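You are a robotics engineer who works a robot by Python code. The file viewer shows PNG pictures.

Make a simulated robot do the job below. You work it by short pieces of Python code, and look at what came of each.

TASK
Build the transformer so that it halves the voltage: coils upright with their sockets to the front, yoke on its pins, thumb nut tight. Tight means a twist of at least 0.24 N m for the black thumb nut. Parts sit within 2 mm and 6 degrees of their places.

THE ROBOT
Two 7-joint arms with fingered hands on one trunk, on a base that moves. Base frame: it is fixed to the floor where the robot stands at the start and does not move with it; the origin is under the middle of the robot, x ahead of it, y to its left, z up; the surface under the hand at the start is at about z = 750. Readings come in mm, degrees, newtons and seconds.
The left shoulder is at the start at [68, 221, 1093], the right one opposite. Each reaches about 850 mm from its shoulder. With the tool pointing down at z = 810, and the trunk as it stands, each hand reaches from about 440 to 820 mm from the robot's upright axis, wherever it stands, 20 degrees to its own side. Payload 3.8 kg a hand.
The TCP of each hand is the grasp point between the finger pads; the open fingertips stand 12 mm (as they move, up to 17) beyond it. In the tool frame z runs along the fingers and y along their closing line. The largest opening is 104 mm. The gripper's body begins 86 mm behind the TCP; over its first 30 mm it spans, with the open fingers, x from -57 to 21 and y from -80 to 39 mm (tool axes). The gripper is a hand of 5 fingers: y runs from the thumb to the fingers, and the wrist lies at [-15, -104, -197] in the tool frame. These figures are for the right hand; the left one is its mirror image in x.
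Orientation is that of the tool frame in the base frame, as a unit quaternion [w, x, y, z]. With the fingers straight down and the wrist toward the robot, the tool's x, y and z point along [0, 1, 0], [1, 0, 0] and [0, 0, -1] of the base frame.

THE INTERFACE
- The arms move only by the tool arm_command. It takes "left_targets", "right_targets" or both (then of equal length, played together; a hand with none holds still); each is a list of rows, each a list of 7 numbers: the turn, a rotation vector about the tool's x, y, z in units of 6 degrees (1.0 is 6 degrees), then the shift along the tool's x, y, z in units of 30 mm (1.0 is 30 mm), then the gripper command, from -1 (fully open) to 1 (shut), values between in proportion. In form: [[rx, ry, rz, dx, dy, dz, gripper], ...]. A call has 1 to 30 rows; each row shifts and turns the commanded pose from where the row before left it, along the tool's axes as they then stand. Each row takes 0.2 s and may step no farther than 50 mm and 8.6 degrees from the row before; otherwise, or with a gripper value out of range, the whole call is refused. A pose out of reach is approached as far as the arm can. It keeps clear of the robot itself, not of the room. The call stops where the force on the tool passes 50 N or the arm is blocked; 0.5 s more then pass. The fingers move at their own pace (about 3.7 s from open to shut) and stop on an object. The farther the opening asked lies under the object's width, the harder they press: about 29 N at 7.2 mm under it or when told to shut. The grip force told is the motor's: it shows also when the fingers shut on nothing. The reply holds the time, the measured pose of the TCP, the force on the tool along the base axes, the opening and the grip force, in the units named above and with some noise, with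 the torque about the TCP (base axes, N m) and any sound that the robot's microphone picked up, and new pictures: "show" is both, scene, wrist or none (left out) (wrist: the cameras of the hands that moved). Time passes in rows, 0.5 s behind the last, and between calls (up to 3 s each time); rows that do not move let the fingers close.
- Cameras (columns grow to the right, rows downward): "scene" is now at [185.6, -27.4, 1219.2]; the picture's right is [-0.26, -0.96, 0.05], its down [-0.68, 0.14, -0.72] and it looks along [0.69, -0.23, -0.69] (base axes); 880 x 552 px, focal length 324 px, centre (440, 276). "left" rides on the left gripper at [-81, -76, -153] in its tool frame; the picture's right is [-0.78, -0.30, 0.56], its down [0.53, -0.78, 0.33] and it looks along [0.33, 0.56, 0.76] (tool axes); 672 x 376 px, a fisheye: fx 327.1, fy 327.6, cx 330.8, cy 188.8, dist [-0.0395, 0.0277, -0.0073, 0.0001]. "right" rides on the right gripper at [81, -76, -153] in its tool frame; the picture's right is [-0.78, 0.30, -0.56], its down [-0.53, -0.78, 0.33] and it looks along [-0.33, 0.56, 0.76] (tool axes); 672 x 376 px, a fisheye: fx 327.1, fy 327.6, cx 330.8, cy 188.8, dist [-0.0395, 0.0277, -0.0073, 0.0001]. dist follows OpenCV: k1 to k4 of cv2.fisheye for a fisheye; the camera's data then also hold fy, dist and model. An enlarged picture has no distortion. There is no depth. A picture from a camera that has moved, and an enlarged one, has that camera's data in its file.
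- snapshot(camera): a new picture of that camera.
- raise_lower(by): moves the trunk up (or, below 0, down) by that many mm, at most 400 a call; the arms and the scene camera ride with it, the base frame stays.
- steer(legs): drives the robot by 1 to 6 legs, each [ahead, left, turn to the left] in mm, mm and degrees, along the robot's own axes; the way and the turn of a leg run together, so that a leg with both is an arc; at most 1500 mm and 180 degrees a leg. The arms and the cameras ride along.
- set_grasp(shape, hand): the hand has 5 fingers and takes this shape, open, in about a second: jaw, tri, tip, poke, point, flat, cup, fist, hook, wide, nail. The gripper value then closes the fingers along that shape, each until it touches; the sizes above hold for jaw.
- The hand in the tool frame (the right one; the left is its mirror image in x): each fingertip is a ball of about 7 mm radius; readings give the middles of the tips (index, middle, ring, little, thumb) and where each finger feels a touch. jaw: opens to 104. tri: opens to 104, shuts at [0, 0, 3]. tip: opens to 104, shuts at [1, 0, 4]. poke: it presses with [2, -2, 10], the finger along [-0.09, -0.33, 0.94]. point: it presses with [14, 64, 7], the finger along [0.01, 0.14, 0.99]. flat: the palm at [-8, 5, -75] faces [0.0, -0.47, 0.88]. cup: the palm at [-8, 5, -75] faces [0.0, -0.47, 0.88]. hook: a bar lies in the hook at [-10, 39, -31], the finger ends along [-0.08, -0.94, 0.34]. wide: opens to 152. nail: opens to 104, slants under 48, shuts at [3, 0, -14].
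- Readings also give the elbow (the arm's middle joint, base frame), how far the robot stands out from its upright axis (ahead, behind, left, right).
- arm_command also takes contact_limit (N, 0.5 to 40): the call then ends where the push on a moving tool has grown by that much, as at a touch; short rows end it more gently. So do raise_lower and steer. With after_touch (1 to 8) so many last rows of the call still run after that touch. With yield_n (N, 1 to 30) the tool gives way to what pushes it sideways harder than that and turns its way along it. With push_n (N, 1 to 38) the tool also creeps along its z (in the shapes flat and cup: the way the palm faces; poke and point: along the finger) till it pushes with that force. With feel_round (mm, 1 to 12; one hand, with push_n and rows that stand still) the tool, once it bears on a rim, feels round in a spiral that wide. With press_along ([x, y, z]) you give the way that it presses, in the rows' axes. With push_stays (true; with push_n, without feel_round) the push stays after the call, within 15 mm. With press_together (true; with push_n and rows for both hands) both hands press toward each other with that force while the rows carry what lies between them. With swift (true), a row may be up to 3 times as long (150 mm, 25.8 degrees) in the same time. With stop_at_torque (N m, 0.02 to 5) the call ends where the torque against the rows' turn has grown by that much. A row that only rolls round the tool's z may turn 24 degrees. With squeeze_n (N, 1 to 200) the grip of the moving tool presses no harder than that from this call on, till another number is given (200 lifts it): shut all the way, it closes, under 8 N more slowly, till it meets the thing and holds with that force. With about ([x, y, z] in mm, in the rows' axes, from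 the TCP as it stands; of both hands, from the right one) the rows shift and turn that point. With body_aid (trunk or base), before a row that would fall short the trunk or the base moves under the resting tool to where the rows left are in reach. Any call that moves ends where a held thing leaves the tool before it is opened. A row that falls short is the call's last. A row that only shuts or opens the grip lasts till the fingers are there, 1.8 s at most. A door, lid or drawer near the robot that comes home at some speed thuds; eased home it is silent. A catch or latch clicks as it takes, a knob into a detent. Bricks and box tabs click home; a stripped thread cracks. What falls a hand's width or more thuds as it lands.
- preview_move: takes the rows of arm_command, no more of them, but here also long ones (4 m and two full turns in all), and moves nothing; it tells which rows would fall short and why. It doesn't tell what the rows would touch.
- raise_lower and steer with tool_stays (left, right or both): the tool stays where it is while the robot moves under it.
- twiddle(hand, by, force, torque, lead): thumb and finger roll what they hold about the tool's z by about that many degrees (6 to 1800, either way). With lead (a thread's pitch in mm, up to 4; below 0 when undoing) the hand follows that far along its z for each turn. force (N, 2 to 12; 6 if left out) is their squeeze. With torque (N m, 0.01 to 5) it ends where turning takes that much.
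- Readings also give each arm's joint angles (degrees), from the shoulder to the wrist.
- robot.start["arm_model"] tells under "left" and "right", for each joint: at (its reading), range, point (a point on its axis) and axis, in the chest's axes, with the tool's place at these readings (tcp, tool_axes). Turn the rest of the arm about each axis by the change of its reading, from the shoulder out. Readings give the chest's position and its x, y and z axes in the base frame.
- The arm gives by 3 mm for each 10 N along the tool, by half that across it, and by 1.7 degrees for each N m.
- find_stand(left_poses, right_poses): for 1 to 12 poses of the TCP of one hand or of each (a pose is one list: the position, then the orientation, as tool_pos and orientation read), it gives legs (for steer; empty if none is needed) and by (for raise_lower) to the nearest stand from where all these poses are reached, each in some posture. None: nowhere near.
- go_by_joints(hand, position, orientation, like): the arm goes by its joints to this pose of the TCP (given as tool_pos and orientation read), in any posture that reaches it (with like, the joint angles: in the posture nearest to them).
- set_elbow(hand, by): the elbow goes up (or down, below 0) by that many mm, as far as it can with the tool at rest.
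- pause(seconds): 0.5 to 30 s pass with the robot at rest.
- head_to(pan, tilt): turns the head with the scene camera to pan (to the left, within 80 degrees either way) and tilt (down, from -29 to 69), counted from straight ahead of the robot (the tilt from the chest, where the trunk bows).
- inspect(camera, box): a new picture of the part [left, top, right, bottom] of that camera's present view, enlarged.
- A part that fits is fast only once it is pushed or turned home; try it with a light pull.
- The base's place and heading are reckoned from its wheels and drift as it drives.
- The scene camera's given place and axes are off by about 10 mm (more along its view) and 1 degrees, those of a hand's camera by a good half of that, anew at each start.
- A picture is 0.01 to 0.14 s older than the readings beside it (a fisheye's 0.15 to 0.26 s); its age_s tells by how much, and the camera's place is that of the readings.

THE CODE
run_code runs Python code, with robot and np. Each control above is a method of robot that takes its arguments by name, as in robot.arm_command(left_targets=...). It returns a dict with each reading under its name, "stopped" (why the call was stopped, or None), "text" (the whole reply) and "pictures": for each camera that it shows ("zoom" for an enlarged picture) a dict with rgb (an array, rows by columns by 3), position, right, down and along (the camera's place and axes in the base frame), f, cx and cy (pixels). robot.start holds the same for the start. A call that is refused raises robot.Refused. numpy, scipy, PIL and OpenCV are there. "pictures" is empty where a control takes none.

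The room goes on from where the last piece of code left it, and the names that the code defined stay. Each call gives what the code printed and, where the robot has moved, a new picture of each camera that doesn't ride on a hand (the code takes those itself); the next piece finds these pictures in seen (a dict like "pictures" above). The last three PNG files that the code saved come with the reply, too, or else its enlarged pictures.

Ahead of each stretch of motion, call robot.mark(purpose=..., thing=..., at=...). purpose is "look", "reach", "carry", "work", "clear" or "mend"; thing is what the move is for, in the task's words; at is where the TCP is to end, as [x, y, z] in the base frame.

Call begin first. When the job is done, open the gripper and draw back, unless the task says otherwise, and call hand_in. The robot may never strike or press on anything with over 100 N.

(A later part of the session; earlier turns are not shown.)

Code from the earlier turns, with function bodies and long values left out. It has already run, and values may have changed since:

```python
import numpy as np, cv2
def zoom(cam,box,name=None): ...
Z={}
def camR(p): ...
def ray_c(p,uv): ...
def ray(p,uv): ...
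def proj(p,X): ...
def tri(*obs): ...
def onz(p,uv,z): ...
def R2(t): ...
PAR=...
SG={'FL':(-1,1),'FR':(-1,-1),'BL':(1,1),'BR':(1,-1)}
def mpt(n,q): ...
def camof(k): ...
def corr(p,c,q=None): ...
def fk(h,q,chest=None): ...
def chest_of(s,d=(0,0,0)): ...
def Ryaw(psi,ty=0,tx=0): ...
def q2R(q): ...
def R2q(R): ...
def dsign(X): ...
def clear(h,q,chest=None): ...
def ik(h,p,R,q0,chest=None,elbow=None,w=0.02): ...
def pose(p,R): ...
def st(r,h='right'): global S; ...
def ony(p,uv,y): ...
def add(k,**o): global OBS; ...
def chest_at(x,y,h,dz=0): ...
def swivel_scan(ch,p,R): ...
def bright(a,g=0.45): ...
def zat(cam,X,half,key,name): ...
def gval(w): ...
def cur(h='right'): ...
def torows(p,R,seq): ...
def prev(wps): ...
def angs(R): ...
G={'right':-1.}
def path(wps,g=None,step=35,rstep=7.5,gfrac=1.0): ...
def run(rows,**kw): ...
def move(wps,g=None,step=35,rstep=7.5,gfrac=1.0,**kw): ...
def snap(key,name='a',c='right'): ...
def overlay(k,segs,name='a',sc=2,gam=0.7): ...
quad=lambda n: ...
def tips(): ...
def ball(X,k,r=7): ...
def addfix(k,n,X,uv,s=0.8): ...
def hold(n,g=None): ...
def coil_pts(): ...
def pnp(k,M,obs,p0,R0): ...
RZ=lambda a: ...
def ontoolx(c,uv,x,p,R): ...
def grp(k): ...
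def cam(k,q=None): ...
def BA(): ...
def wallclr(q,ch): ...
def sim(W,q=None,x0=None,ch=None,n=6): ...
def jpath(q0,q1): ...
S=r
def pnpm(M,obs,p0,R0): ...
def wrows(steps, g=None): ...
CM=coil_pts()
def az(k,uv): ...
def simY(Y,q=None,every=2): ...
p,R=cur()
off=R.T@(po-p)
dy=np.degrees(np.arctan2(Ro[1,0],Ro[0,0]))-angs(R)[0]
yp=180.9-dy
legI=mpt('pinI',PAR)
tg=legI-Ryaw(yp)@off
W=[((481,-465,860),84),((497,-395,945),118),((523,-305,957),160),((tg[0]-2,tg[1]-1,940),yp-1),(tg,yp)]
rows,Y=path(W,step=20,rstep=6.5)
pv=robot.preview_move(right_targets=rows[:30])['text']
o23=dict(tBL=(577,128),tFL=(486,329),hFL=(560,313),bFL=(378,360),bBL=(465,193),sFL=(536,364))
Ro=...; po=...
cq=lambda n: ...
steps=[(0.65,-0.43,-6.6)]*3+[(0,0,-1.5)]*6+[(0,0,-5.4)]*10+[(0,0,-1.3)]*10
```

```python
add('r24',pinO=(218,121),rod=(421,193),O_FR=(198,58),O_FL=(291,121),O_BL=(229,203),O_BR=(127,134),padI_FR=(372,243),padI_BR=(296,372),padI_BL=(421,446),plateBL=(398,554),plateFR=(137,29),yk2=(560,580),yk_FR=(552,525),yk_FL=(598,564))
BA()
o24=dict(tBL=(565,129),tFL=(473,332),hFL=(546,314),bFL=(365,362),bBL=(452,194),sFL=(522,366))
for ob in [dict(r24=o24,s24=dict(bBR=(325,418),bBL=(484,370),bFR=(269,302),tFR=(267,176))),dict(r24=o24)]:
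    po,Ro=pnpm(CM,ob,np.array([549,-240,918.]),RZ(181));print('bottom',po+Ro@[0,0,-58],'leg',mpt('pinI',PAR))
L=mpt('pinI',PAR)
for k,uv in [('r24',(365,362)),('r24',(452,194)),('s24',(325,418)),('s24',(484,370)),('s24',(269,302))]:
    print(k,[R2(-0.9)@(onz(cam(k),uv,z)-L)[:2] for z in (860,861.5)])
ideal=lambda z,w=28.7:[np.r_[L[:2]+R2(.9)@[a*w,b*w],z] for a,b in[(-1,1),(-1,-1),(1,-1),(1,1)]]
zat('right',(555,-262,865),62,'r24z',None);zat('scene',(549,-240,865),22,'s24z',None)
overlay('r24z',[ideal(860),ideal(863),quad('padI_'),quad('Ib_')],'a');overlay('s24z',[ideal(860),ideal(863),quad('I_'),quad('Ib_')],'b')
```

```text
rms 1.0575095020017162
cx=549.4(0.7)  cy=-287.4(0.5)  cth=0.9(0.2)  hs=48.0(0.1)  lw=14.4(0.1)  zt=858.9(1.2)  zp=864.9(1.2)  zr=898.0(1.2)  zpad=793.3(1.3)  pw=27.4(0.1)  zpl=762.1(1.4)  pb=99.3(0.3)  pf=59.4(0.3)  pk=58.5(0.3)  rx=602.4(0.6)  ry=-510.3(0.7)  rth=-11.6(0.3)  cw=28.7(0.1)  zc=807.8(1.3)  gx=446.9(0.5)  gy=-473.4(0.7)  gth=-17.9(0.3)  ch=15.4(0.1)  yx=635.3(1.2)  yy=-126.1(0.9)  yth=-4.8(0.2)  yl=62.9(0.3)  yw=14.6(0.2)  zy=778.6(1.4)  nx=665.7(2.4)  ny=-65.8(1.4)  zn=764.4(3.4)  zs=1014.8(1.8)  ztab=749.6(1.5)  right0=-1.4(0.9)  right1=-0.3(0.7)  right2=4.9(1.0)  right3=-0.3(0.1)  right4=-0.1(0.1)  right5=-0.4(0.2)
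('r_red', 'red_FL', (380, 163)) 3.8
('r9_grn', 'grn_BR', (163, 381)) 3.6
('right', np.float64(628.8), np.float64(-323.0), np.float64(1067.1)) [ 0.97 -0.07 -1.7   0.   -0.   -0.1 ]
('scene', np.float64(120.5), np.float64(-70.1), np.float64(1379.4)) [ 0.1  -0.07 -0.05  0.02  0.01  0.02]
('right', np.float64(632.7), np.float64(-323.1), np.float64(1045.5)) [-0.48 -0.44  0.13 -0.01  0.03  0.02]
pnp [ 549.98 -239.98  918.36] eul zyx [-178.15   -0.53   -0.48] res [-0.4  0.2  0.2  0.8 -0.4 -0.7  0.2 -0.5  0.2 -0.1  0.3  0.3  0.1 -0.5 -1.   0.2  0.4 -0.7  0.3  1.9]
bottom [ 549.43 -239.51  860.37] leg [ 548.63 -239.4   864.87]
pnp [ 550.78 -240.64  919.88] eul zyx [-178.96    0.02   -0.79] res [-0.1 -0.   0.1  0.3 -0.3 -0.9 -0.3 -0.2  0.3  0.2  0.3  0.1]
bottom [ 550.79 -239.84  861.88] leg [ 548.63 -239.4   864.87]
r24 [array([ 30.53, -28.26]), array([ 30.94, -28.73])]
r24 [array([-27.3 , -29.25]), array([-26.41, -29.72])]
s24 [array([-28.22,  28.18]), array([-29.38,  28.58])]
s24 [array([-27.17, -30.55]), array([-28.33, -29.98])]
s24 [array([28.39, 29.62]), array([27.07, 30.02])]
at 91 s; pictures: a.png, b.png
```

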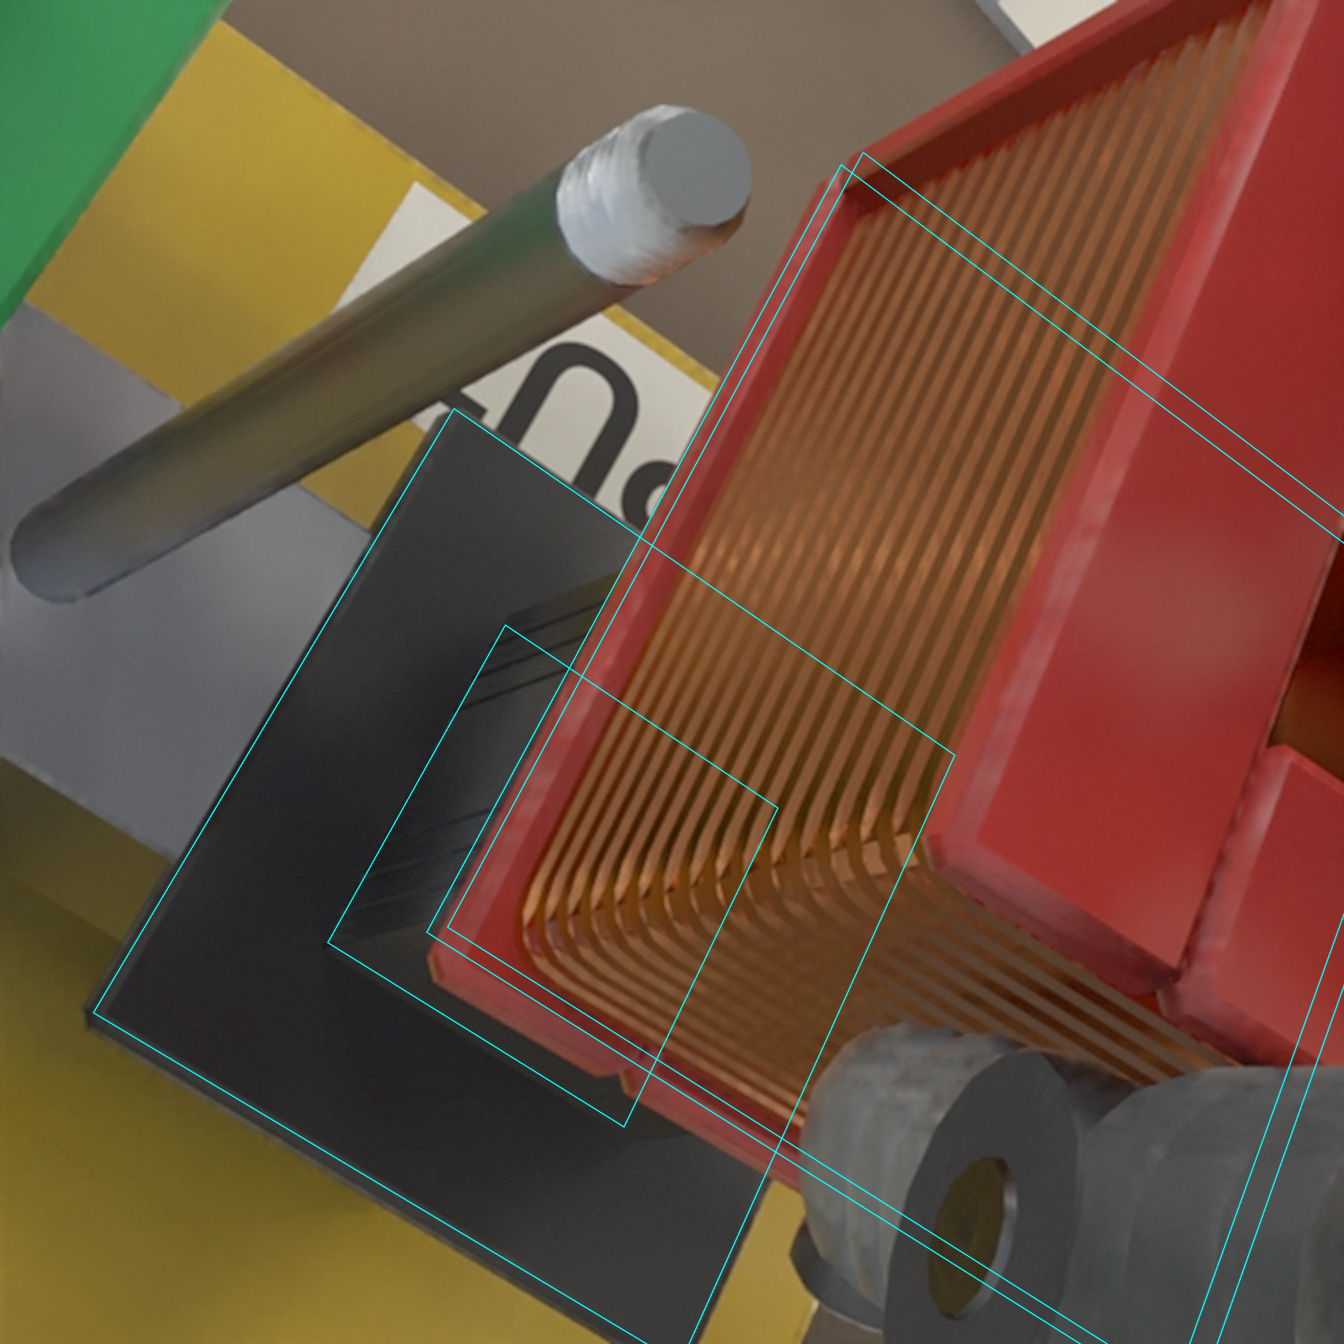

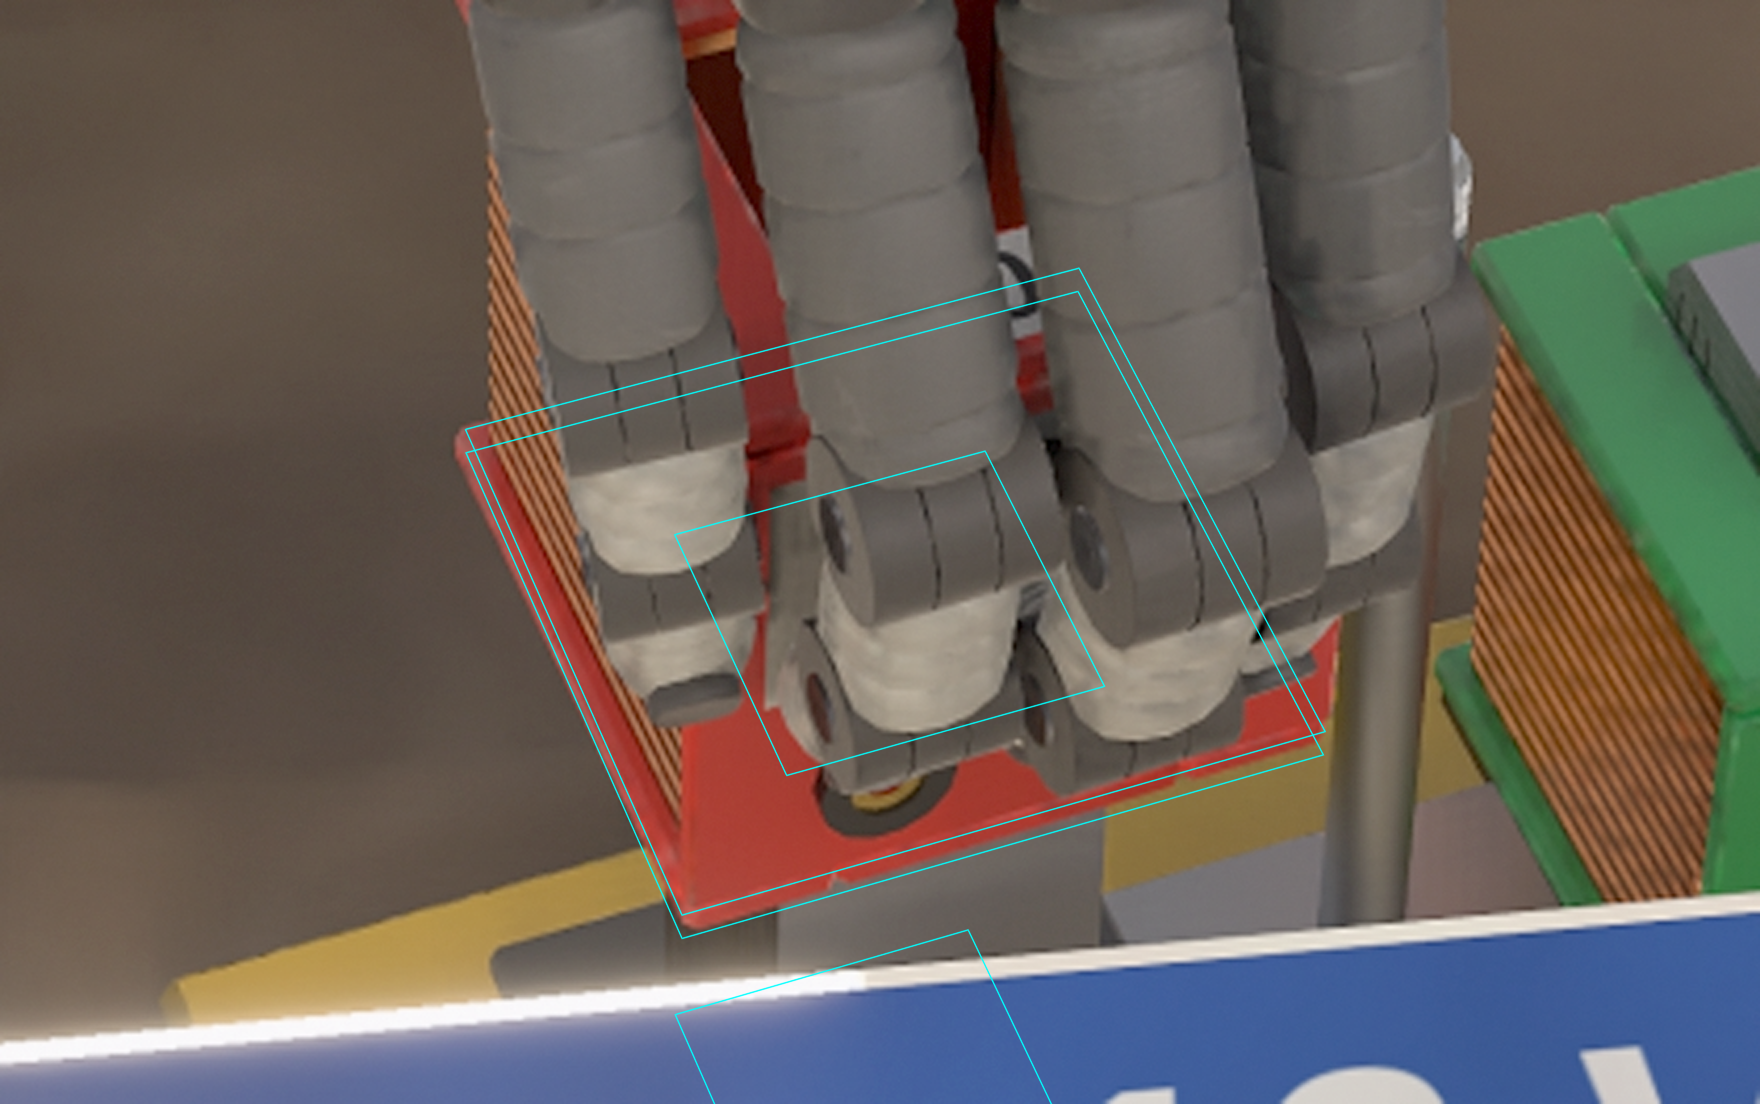

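```python
steps=[(-0.8,0,0,-0.35)]*2+[(0,0,-1.2)]*5+[(0,0,-5.5)]*10+[(0,0,-1.3)]*10
r=run(wrows(steps),contact_limit=3.5)
zat('right',(549,-262,830),125,'r25','b');zat('scene',(549,-265,880),45,'s25','c');
```

```text
t 94.1 stop stopped in row 12 (right hand): the force on the tool changed by as much as was asked; the commanded pose now lies on the row's line, as far along as the tool got | pos [546.0, -247.9, 865.9] yaw -175.2 z [-0.  0. -1.] F [1.9, 0.1, -4.0] M [-0.06, -0.02, -0.02] w 46.2 19.7
  q [73.7, 36.8, -88.6, 48.1, -81.4, 106.7, 21.1] elbow [356.6, -337.1, 1164.6] chest [-4.4, -42.9, 1250.9] [0.968, 0.246, -0.0504] base [12.7, -38.2, 14.5]
  clr {'up': 96, 'fore': 95, 'wr': 164, 'hand': 114, 'cam': 231, 'fing': 138, 'th': 203}
  * right_touch [[5.7, 27.8, 4.4], [-10.8, 27.3, 4.0], [-27.2, 25.1, 0.0], [-40.5, 24.9, -12.5], [0.8, -29.3, 3.2]]
  * right joints allow a turn about the tool's z of [140.0, -200.0]
  * stops so far 2
  * stopped in row 12 (right hand) the force on the tool changed by as much as was asked; the commanded pose now lies on the row's line, as far along as the tool got
at 94 s; pictures: scene, b.png, c.png
```

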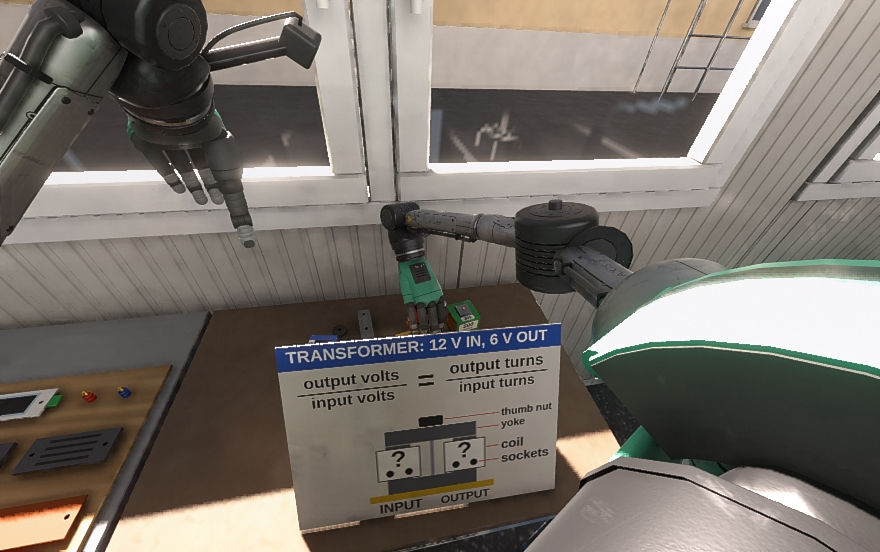

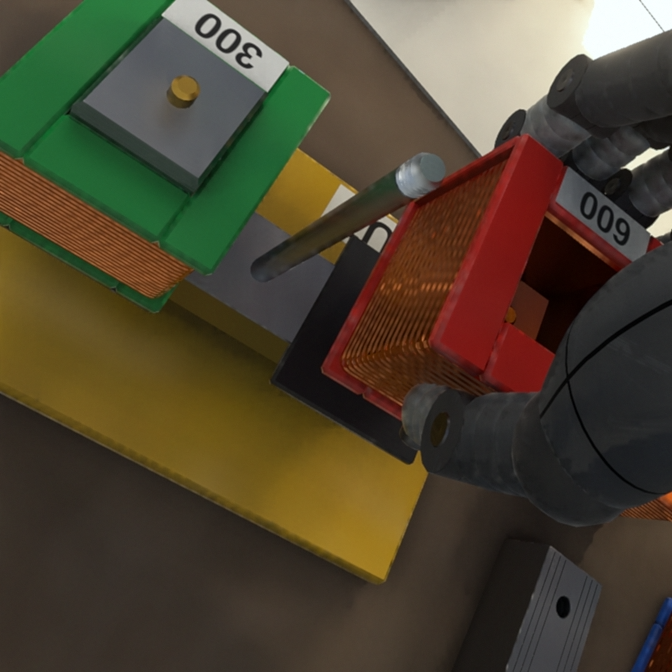

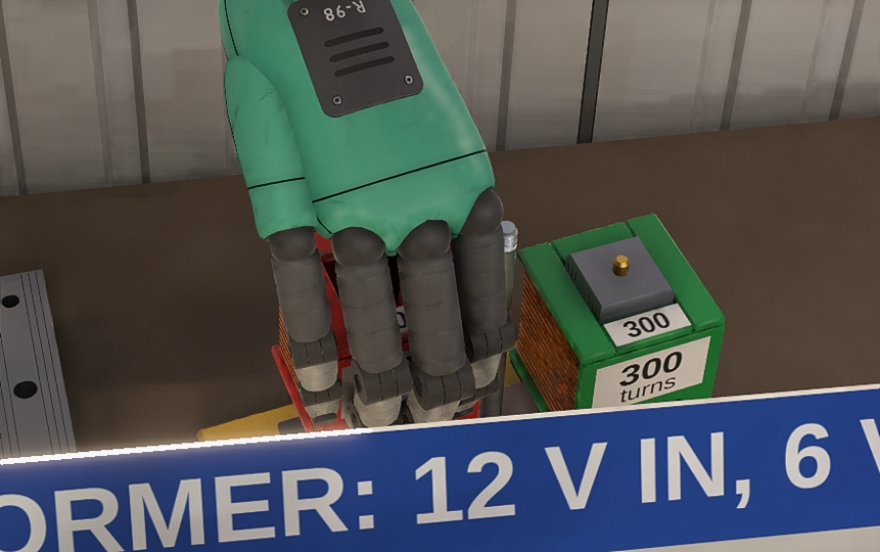

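```python
steps=[(0.8,-0.4,-2),(0.4,-0.3,-4)]+[(0,0,-4.7)]*6+[(0,0,-1.3)]*9
r=run(wrows(steps),contact_limit=5)
zat('right',(549,-262,830),125,'r26','b');zat('scene',(549,-265,880),45,'s26','c');
```

```text
t 96.5 stop stopped in row 10 (right hand): the force on the tool changed by as much as was asked; the commanded pose now lies on the row's line, as far along as the tool got | pos [546.9, -250.0, 833.8] yaw -175.2 z [-0. -0. -1.] F [-1.1, 1.5, -5.0] M [-0.07, -0.01, -0.02] w 46.3 19.4
  q [71.1, 32.4, -89.4, 40.0, -82.5, 104.3, 16.8] elbow [356.3, -315.6, 1152.3] chest [-4.9, -42.6, 1250.9] [0.968, 0.2459, -0.05] base [12.7, -38.2, 14.5]
  clr {'up': 81, 'fore': 77, 'wr': 171, 'hand': 131, 'cam': 234, 'fing': 155, 'th': 216}
  * right_touch [[6.0, 28.3, 3.9], [-10.0, 26.5, 3.5], [-27.1, 26.3, 0.6], [-40.2, 26.6, -12.5], [0.0, -27.7, 2.8]]
  * right joints allow a turn about the tool's z of [130.0, -210.0]
  * stops so far 2
  * stopped in row 10 (right hand) the force on the tool changed by as much as was asked; the commanded pose now lies on the row's line, as far along as the tool got
at 97 s; pictures: scene, b.png, c.png
```

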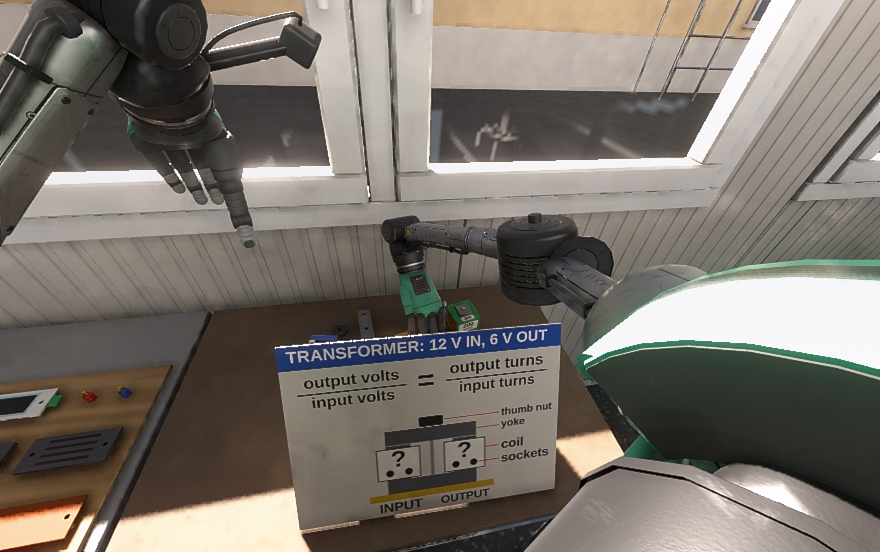

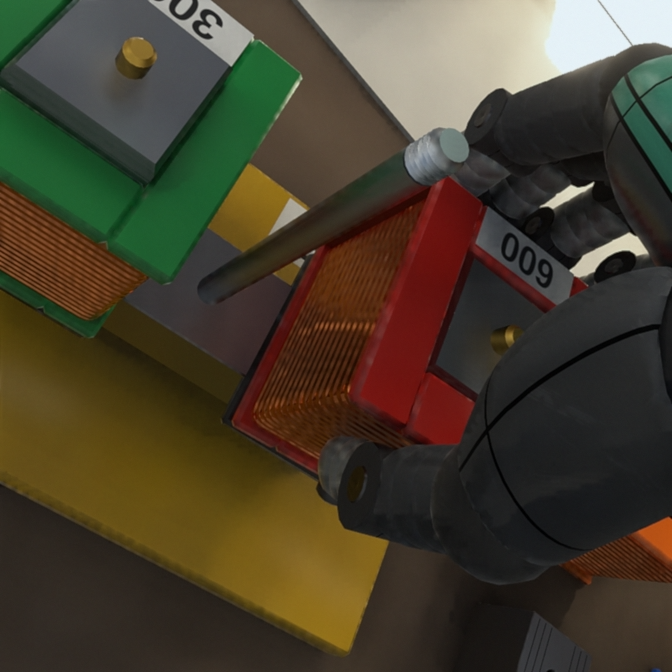

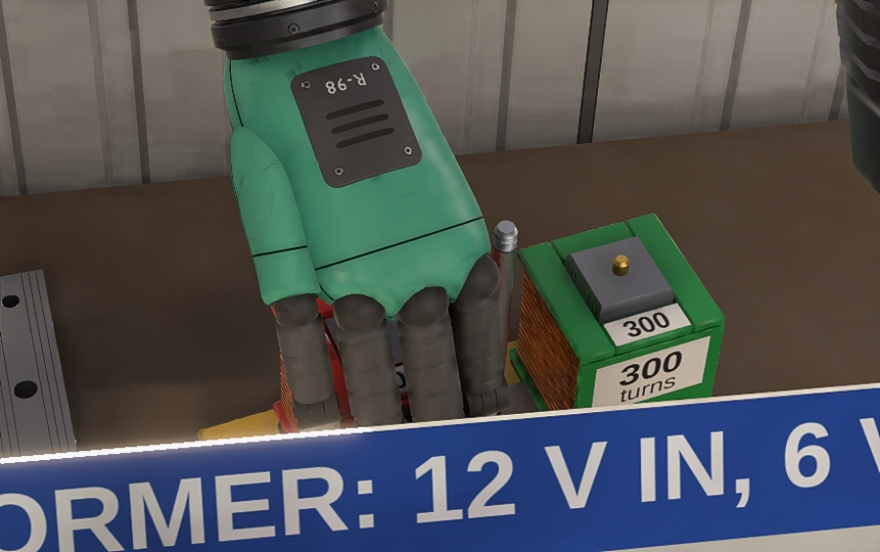

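```python
steps=[(-0.4,0.8,0)]+[(0,0,-1.2)]*10
r=run(wrows(steps),contact_limit=5)
zat('right',(549,-262,830),125,'r27','b');
```

```text
t 99.2 stop stopped in row 11 (right hand): the force on the tool changed by as much as was asked; the commanded pose now lies on the row's line, as far along as the tool got | pos [548.3, -248.7, 825.9] yaw -175.2 z [-0.  0. -1.] F [0.5, 0.8, -3.0] M [-0.02, -0.01, 0.02] w 46.3 19.3
  q [70.5, 31.3, -89.5, 37.9, -82.7, 103.6, 15.7] elbow [355.4, -308.0, 1147.6] chest [-5.2, -42.7, 1250.9] [0.968, 0.246, -0.0497] base [12.7, -38.2, 14.5]
  clr {'up': 78, 'fore': 72, 'wr': 173, 'hand': 135, 'cam': 235, 'fing': 159, 'th': 220}
  * right_touch [[6.4, 27.7, 4.3], [-10.0, 26.3, 4.5], [-26.9, 26.7, 0.1], [-40.2, 25.1, -11.4], [0.9, -28.3, 3.8]]
  * right joints allow a turn about the tool's z of [130.0, -210.0]
  * stops so far 2
  * stopped in row 11 (right hand) the force on the tool changed by as much as was asked; the commanded pose now lies on the row's line, as far along as the tool got
at 99 s; pictures: scene, b.png
```

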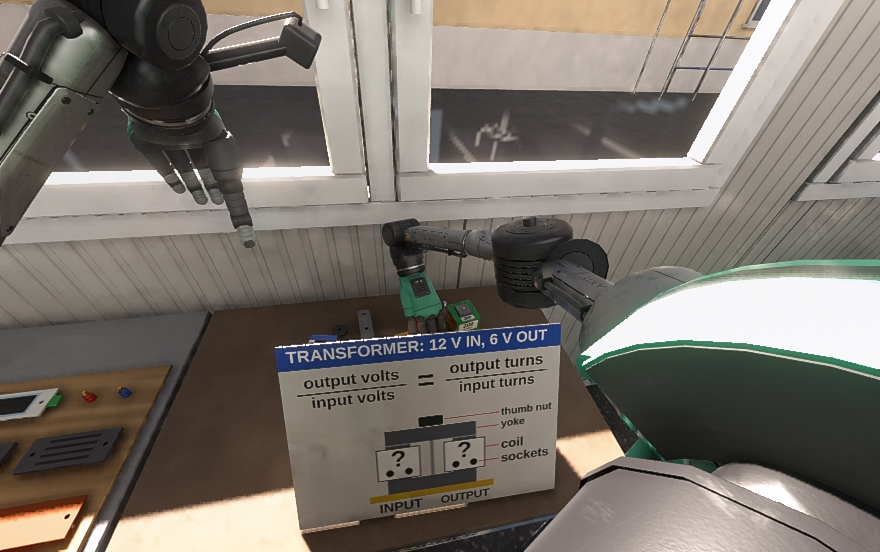

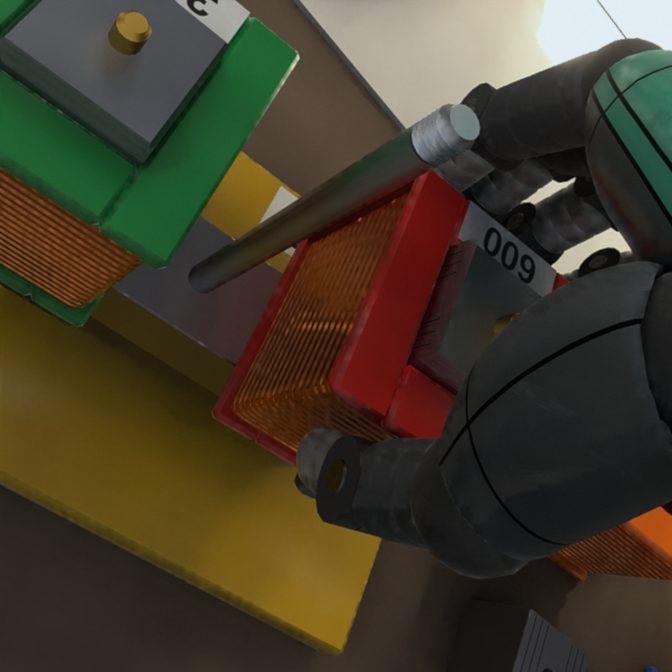

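```python
lb=cam('l_blue');rb=cam('r_blue')
print('orange',[tri((lb,a),(rb,b))[0].round() for a,b in [((315,448),(296,378)),((474,365),(423,463)),((583,527),(321,537)),((396,607),(177,444))]])
print('blue',[tri((lb,a),(rb,b))[0].round() for a,b in [((37,365),(258,169)),((168,332),(348,270)),((185,481),(207,291)),((46,503),(107,178))]])
ch=chest_of(S);yy=90+PAR['yth'];Yc=np.array([PAR['yx'],PAR['yy'],765.5]);py=Yc+Ryaw(yy)@[4,1.5,0];print(py)
p,R=cur()
qa,xa=sim([((p[0],p[1],900),184.8)])
for ty in(-12,):
  for like in ([90,35,-125,55,-35,60,85.],):
    qb,e=ik('right',py+[0,0,75],Ryaw(yy,ty),np.array(like),ch);print(ty,qb,e);jpath(qa,qb)
    sim([(py,yy,ty),(py+[0,0,60],yy,ty),((610,-170,900),110,ty),((565,-265,935),165,ty),((549,-291,925),181,ty),((549,-291,875),181,ty),((549,-291,925),181,ty),((600,-170,900),110,-6),((665,-66,810),62),((665,-66,760),62),((665,-66,830),62),((549,-288,925),120)],q=qb,x0=np.r_[py+[0,0,75],yy,ty,0])
```

```text
orange [array([544., -86., 808.]), array([ 541., -144.,  808.]), array([ 482., -143.,  810.]), array([486., -84., 809.])]
blue [array([631.,  -4., 807.]), array([611., -59., 807.]), array([557., -40., 808.]), array([576.,  14., 810.])]
[ 631.46 -124.25  765.5 ]
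((np.float64(548.3), np.float64(-248.7), 900), 184.8) [ 76.  39. -88.  52. -81. 110.  23.] err 0.0 elb [ 356. -344. 1181.] sign 79 hand wall 72
-12 [  88.34   42.13 -122.97   66.23  -32.71   30.14   92.1 ] 0.010726719720282298
[ 548. -249.  900.] cam [ 639. -327. 1064.] sign 105 hand wall 72 154
[ 558. -230.  888.] cam [ 625. -320. 1057.] sign 109 hand wall 77 146
[ 567. -211.  878.] cam [ 610. -313. 1049.] sign 115 fore wall 82 140
[ 575. -193.  870.] cam [ 593. -303. 1039.] sign 116 fore wall 88 137
[ 582. -176.  863.] cam [ 576. -292. 1029.] sign 116 fore wall 93 135
[ 589. -160.  857.] cam [ 559. -279. 1019.] sign 116 fore wall 98 136
[ 597. -147.  853.] cam [ 544. -265. 1010.] sign 115 fore wall 104 137
[ 604. -137.  849.] cam [ 530. -249. 1001.] sign 114 fore wall 109 141
[ 613. -129.  846.] cam [ 519. -232.  994.] sign 104 cam wall 115 144
[ 622. -125.  843.] cam [ 511. -215.  988.] sign 93 cam wall 120 149
[ 631. -124.  840.] cam [ 507. -198.  983.] sign 86 cam wall 126 153
(array([ 631.46, -124.25,  765.5 ]), np.float64(85.17988349958638), -12) [  74.   35. -115.   51.  -28.   31.   81.] err 0.0 elb [ 353. -332. 1156.] sign 55 fore wall 126
(array([ 631.46, -124.25,  825.5 ]), np.float64(85.17988349958638), -12) [  86.   41. -122.   64.  -32.   30.   90.] err 0.0 elb [ 356. -357. 1204.] sign 63 cam wall 126
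((610, -170, 900), 110, -12) [  92.   49. -118.   65.  -34.   56.   71.] err 0.0 elb [ 343. -390. 1232.] sign 93 cam wall 92
((565, -265, 935), 165, -12) [  94.   45. -119.   50.  -44.   97.   23.] err 0.0 elb [ 353. -373. 1238.] sign 125 hand wall 47
((549, -291, 925), 181, -12) [  94.   45. -121.   51.  -50.  101.    9.] err 0.0 elb [ 352. -374. 1238.] sign 116 hand wall 48
((549, -291, 875), 181, -12) [  87.   41. -121.   44.  -49.   98.    5.] err 0.0 elb [ 358. -355. 1209.] sign 116 hand wall 53
((549, -291, 925), 181, -12) [  94.   45. -121.   51.  -50.  101.    9.] err 0.0 elb [ 352. -374. 1238.] sign 116 hand wall 53
((600, -170, 900), 110, -6) [  92.   46. -119.   61.  -33.   61.   74.] err 0.0 elb [ 350. -377. 1233.] sign 119 cam wall 51
((665, -66, 810), 62) [  82.   24. -125.   43.  -25.   30.  116.] err 0.0 elb [ 371. -276. 1179.] sign 85 fore wall 87
((665, -66, 760), 62) [  70.   15. -118.   20.  -21.   37.  106.] err 0.0 elb [ 352. -230. 1123.] sign 29 fore wall 105
((665, -66, 830), 62) [  86.   26. -127.   48.  -26.   30.  119.] err 0.0 elb [ 374. -285. 1198.] sign 46 fore wall 105
((549, -288, 925), 120) [  99.   58. -124.   65.  -37.   78.   65.] err 0.0 elb [ 317. -430. 1251.] sign 103 hand wall 81
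at 99 s; pictures: none, as the robot has not moved
```

```python
robot.mark(purpose='clear',thing='600-turn coil',at=[550,-245,905])
p,R=cur()
rows0=wrows([(0,0,-0.7)])+hold(1,gval(74));G['right']=gval(74)
rows,Y=path([((p[0]+1,p[1]+3,905),184)],step=22)
r=run(rows0+rows)
zat('right',(549,-275,850),125,'r28','c')
robot.mark(purpose='reach',thing='yoke',at=[631,-124,766])
ph=py+[0,0,70];qb,e=ik('right',ph,Ryaw(yy,-12),np.array([92,38,-130,60,-30,30,90.]),ch);print(qb)
r=robot.go_by_joints(hand='right',position=[float(x) for x in ph],orientation=R2q(Ryaw(yy,-12)),like=[float(x) for x in qb]);st(r)
snap('r_29','a');zat('right',(635,-115,775),110,'r29','b')
```

```text
t 102.0 stop None | pos [547.7, -246.3, 905.3] yaw -176.3 z [ 0.  0. -1.] F [0.2, -0.2, -0.7] M [0.02, 0.03, -0.02] w 76.7 0.0
  q [76.6, 39.5, -87.0, 52.7, -80.3, 110.2, 24.9] elbow [354.9, -346.7, 1179.8] chest [-5.1, -43.3, 1250.0] [0.968, 0.246, -0.0496] base [12.7, -38.2, 14.5]
  clr {'up': 110, 'fore': 114, 'wr': 165, 'hand': 103, 'cam': 235, 'fing': 121, 'th': 196}
  * right joints allow a turn about the tool's z of [140.0, -210.0]
  * stops so far 2
[  89.49   40.73 -126.6    65.46  -27.02   29.24   88.48]
t 104.3 stop None | pos [630.8, -125.1, 834.5] yaw 85.3 z [ 0.21 -0.02 -0.98] F [-0.2, 0.1, -0.1] M [-0.05, -0.03, -0.01] w 76.7 0.0
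  q [89.1, 40.9, -125.7, 65.6, -28.6, 29.4, 89.4] elbow [358.2, -361.3, 1217.2] chest [-5.3, -42.8, 1251.1] [0.968, 0.246, -0.049] base [12.7, -38.2, 14.5]
  clr {'up': 146, 'fore': 107, 'wr': 164, 'hand': 183, 'cam': 87, 'fing': 258, 'th': 217}
  * stops so far 2
at 104 s; pictures: scene, c.png, a.png, b.png
```

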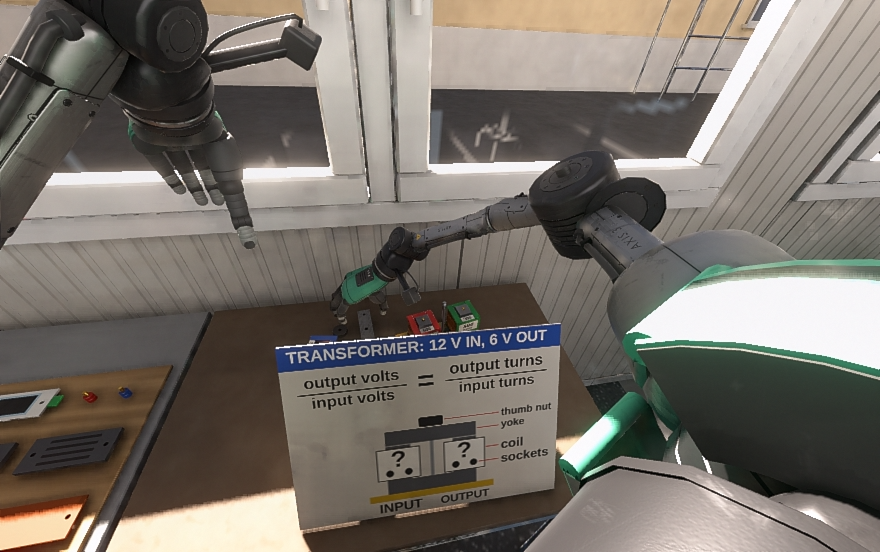

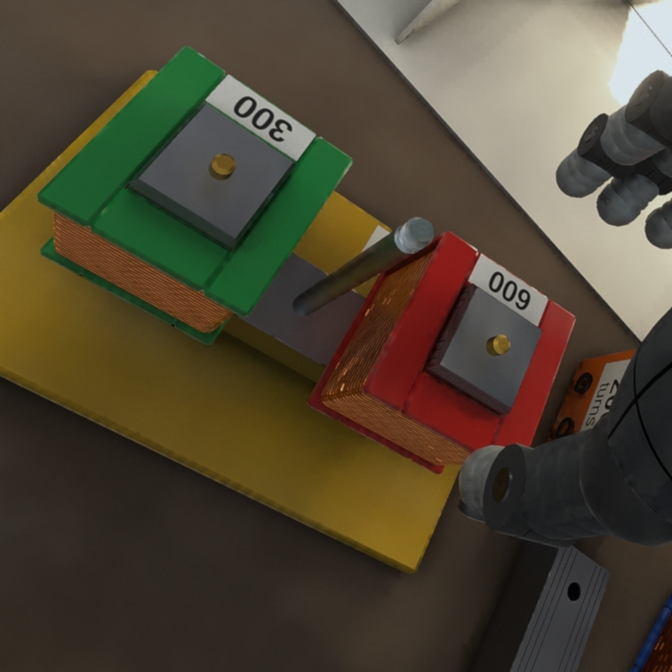

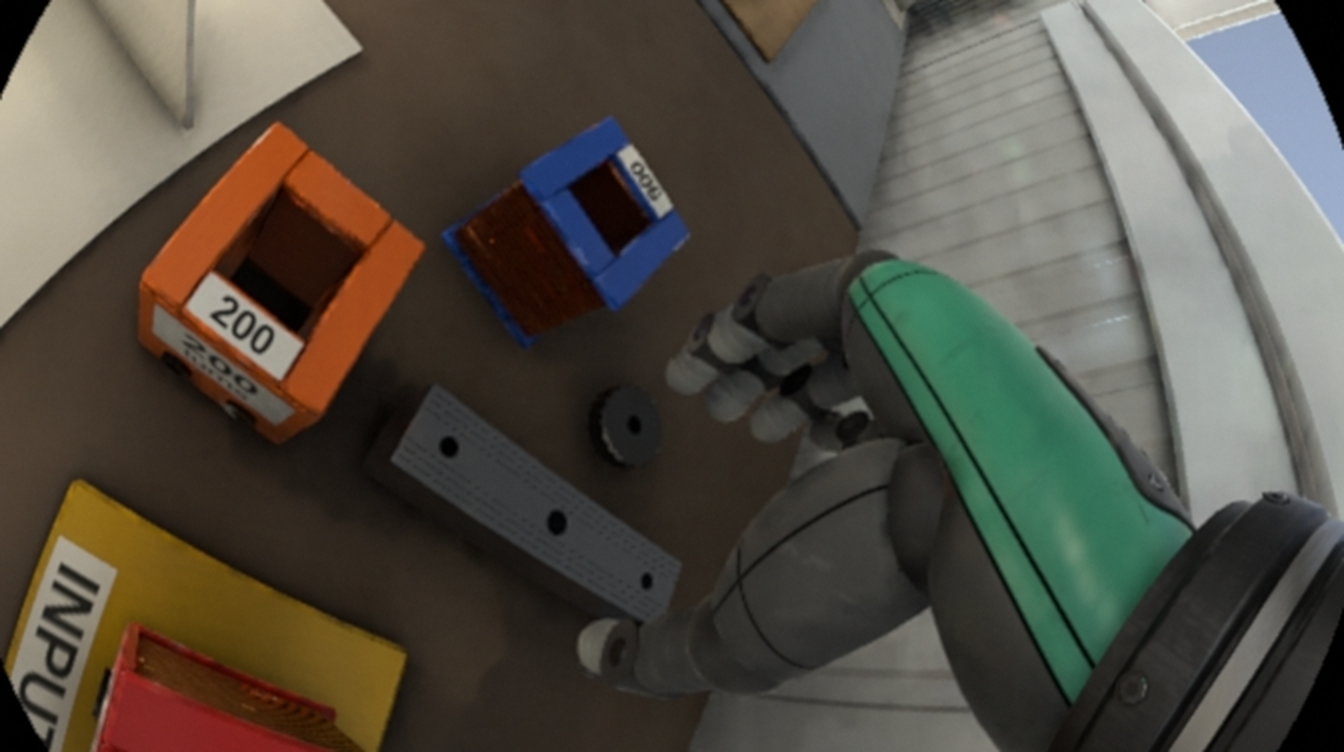

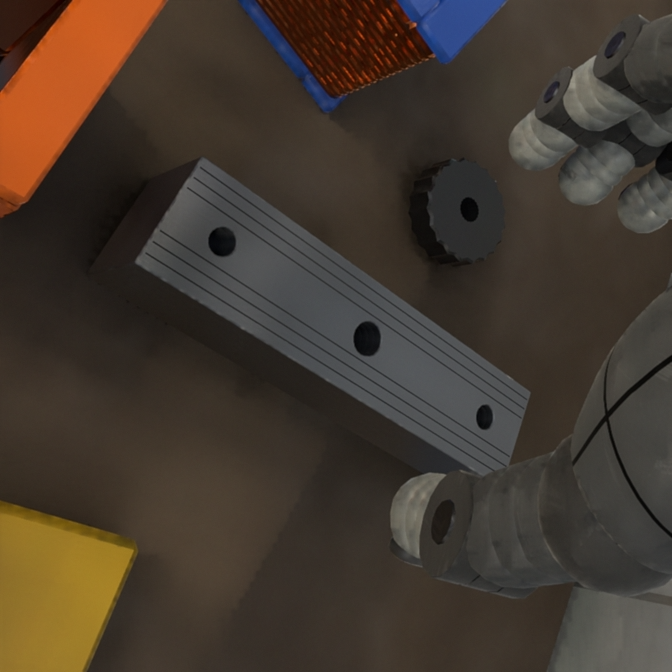

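```python
add('r28',pinO=(224,164),pinI=(502,343),rod=(420,231),O_FR=(199,101),O_FL=(292,159),O_BL=(234,241),O_BR=(136,178),I_FR=(473,282),I_FL=(543,328),I_BL=(509,407),I_BR=(438,362),plateBL=(414,571),plateFR=(150,69),yk2=(574,591),yk_FL=(610,572))
add('r29',yk2=(222,241),yk0=(367,338),yk1=(485,417),yk_FL=(203,156),yk_FR=(135,261),yk_BL=(531,390),ykb_FR=(90,272),nut=(469,209),plateBL=(138,543))
BA()
c=cam('r29')
def dia(k,a,b,z): return np.linalg.norm(onz(cam(k),a,z)-onz(cam(k),b,z)).round(1)
print('holes',dia('r29',(208,241),(236,241),778.6),dia('r29',(354,338),(381,338),778.6),'nut',dia('r29',(428,209),(507,209),PAR['zn']),dia('r29',(460,209),(479,209),PAR['zn']),'pin',dia('r27',(108,36),(152,34),862),'rod',dia('r27',(432,109),(454,158),894))
p,R=cur();print('yoke in tool',R.T@(mpt('yk0',PAR)-p))
zat('right',(665,-66,760),32,'r29n','a')
```

```text
rms 1.088561880806077
cx=549.6(0.6)  cy=-287.6(0.5)  cth=0.9(0.2)  hs=48.0(0.1)  lw=14.4(0.1)  zt=858.8(1.2)  zp=864.7(1.2)  zr=897.8(1.2)  zpad=793.0(1.2)  pw=27.4(0.1)  zpl=761.7(1.3)  pb=99.4(0.3)  pf=59.3(0.3)  pk=58.7(0.3)  rx=602.4(0.6)  ry=-510.3(0.6)  rth=-11.6(0.2)  cw=28.7(0.1)  zc=807.8(1.3)  gx=447.0(0.5)  gy=-473.4(0.7)  gth=-18.0(0.2)  ch=15.4(0.1)  yx=635.7(1.0)  yy=-126.3(0.8)  yth=-4.8(0.2)  yl=62.9(0.3)  yw=14.7(0.2)  zy=778.2(1.3)  nx=667.3(1.7)  ny=-65.7(1.2)  zn=762.0(2.3)  zs=1014.8(1.7)  ztab=749.7(1.4)  right0=-1.5(0.8)  right1=-0.3(0.7)  right2=5.2(0.9)  right3=-0.4(0.1)  right4=-0.1(0.1)  right5=-0.3(0.1)
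('r_red', 'red_FL', (380, 163)) 3.8
('r9_grn', 'grn_BR', (163, 381)) 3.7
('right', np.float64(632.7), np.float64(-323.1), np.float64(1045.5)) [-0.77 -0.49 -0.06 -0.02 -0.01  0.02]
('right', np.float64(630.1), np.float64(-323.8), np.float64(1057.7)) [0.31 0.76 1.58 0.01 0.14 0.02]
('right', np.float64(514.6), np.float64(-190.4), np.float64(969.0)) [ 0.2  -0.32 -0.52 -0.05 -0.04  0.08]
holes 7.1 8.8 nut 36.4 8.8 pin 8.1 rod 8.9
yoke in tool [ 6.74 -0.64 56.16]
at 104 s; pictures: a.png
```

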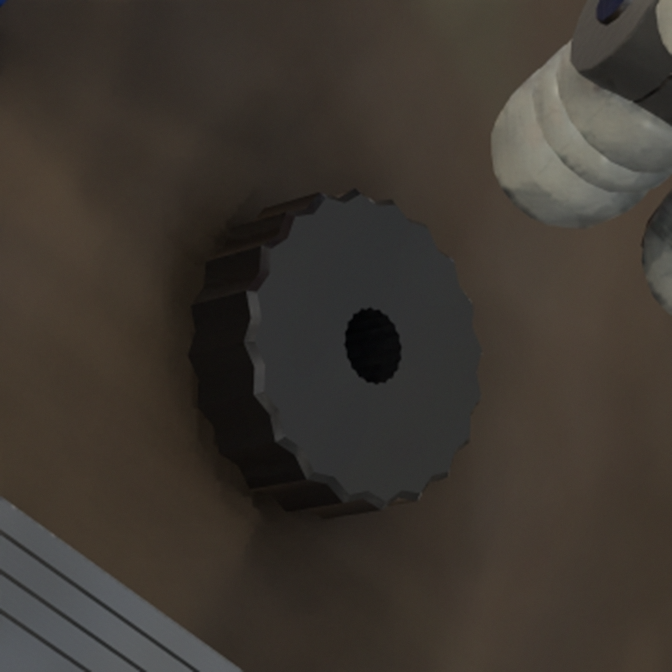

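```python
yy=90+PAR['yth'];Yc=np.array([PAR['yx'],PAR['yy'],766]);py=Yc+Ryaw(yy)@[5,1.5,0];print(py)
rows,Y=path([(py,yy,-12)],g=gval(46),step=10,gfrac=0.15)
r=run(rows);print(S['right_fingertips'])
zat('right',(625,-120,772),115,'r30','b')
yq=[quad('yk_'),[mpt('yk0',PAR)],[mpt('yk2',PAR)],quad('ykb_')];overlay('r30',yq,'b')
```

```text
[ 630.89 -124.43  766.  ]
t 106.6 stop None | pos [631.0, -123.2, 768.6] yaw 85.3 z [ 0.2  -0.02 -0.98] F [-0.7, -0.9, 0.5] M [0.01, 0.02, 0.03] w 46.6 0.1
  q [76.1, 35.1, -118.5, 52.0, -24.9, 30.7, 80.2] elbow [357.6, -330.7, 1163.5] chest [-5.2, -42.8, 1251.1] [0.968, 0.246, -0.0491] base [12.7, -38.2, 14.5]
  clr {'up': 92, 'fore': 60, 'wr': 169, 'hand': 210, 'cam': 117, 'fing': 292, 'th': 251}
  * right joints allow a turn about the tool's z of [180.0, -30.0]
  * stops so far 2
[[6.3, 29.6, 4.4], [-10.5, 31.0, 4.0], [-27.6, 30.4, -0.4], [-42.2, 33.3, -12.2], [-0.2, -31.3, 3.0]]
at 107 s; pictures: scene, b.png
```

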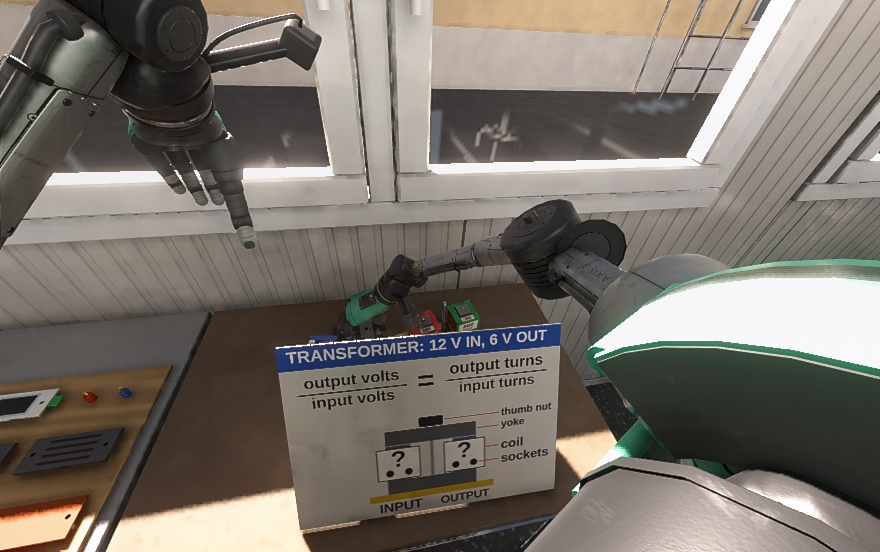

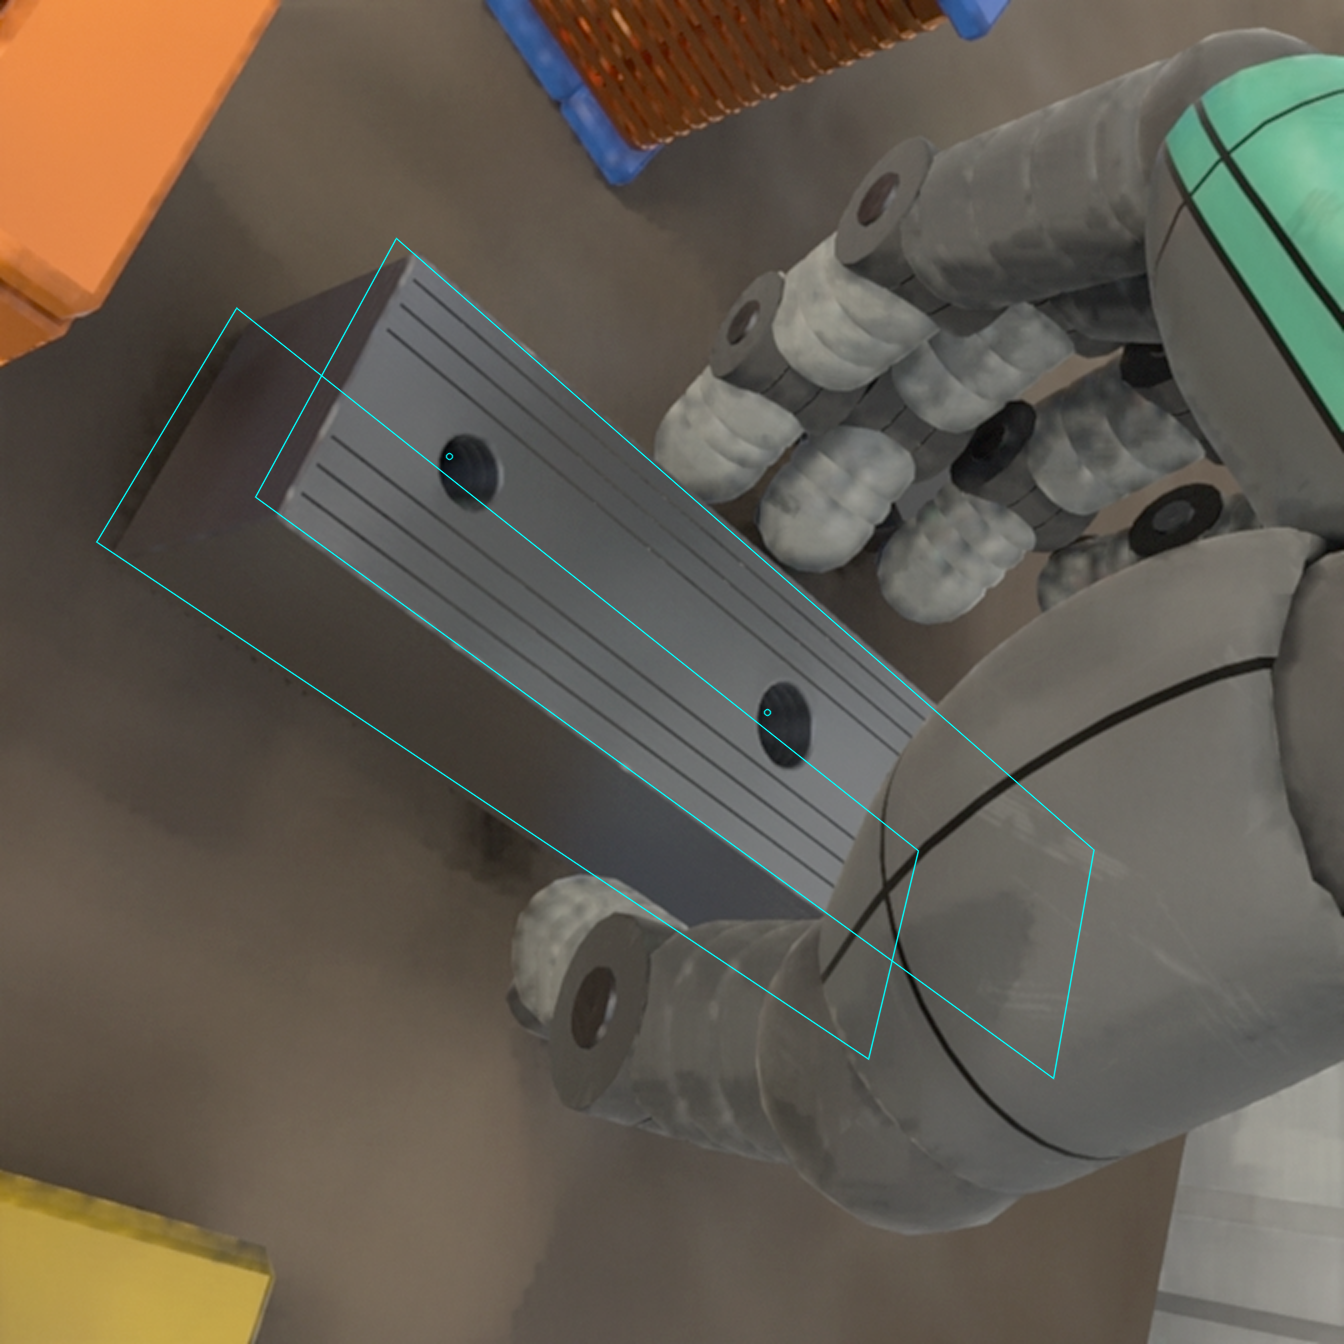

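```python
YM={'h0':(0,0,0),'h1':(48,0,0),'h2':(-48,0,0)};YH=28.5
for c_,(a,b) in SG.items(): YM['t'+c_]=(a*PAR['yl'],b*PAR['yw'],0);YM['b'+c_]=(a*PAR['yl'],b*PAR['yw'],-YH)
YM={k:np.array(v,float) for k,v in YM.items()}
po,Ro=pnpm(YM,dict(r30=dict(h0=(392,362.5),h2=(235,236),tFL=(205,127),tFR=(139,258),bFR=(60,278),bFL=(125,163))),mpt('yk0',PAR),RZ(PAR['yth']))
p,R=cur();print(R.T@(po-p),'tips rel yoke',[(Ro.T@(t-po)).round(1) for t in tips()],'cam',R.T@(Z['r30']['position']-p))
```

```text
pnp [ 638.07 -126.63  778.77] eul zyx [-4.62 -0.28 -0.4 ] res [-0.  -0.2 -0.2 -0.   0.4  0.1 -0.  -0.2 -0.4  0.4  0.3 -0.1]
[-9.26 -2.87 -8.44] tips rel yoke [array([-12.6,  32.6, -15.6]), array([  3.8,  33.9, -11.8]), array([19.6, 33.2, -4.1]), array([31.6, 36.1, 10.4]), array([ -6.6, -28.4, -13.1])] cam [  80.02  -76.61 -153.32]
at 107 s; pictures: none, as the robot has not moved
```

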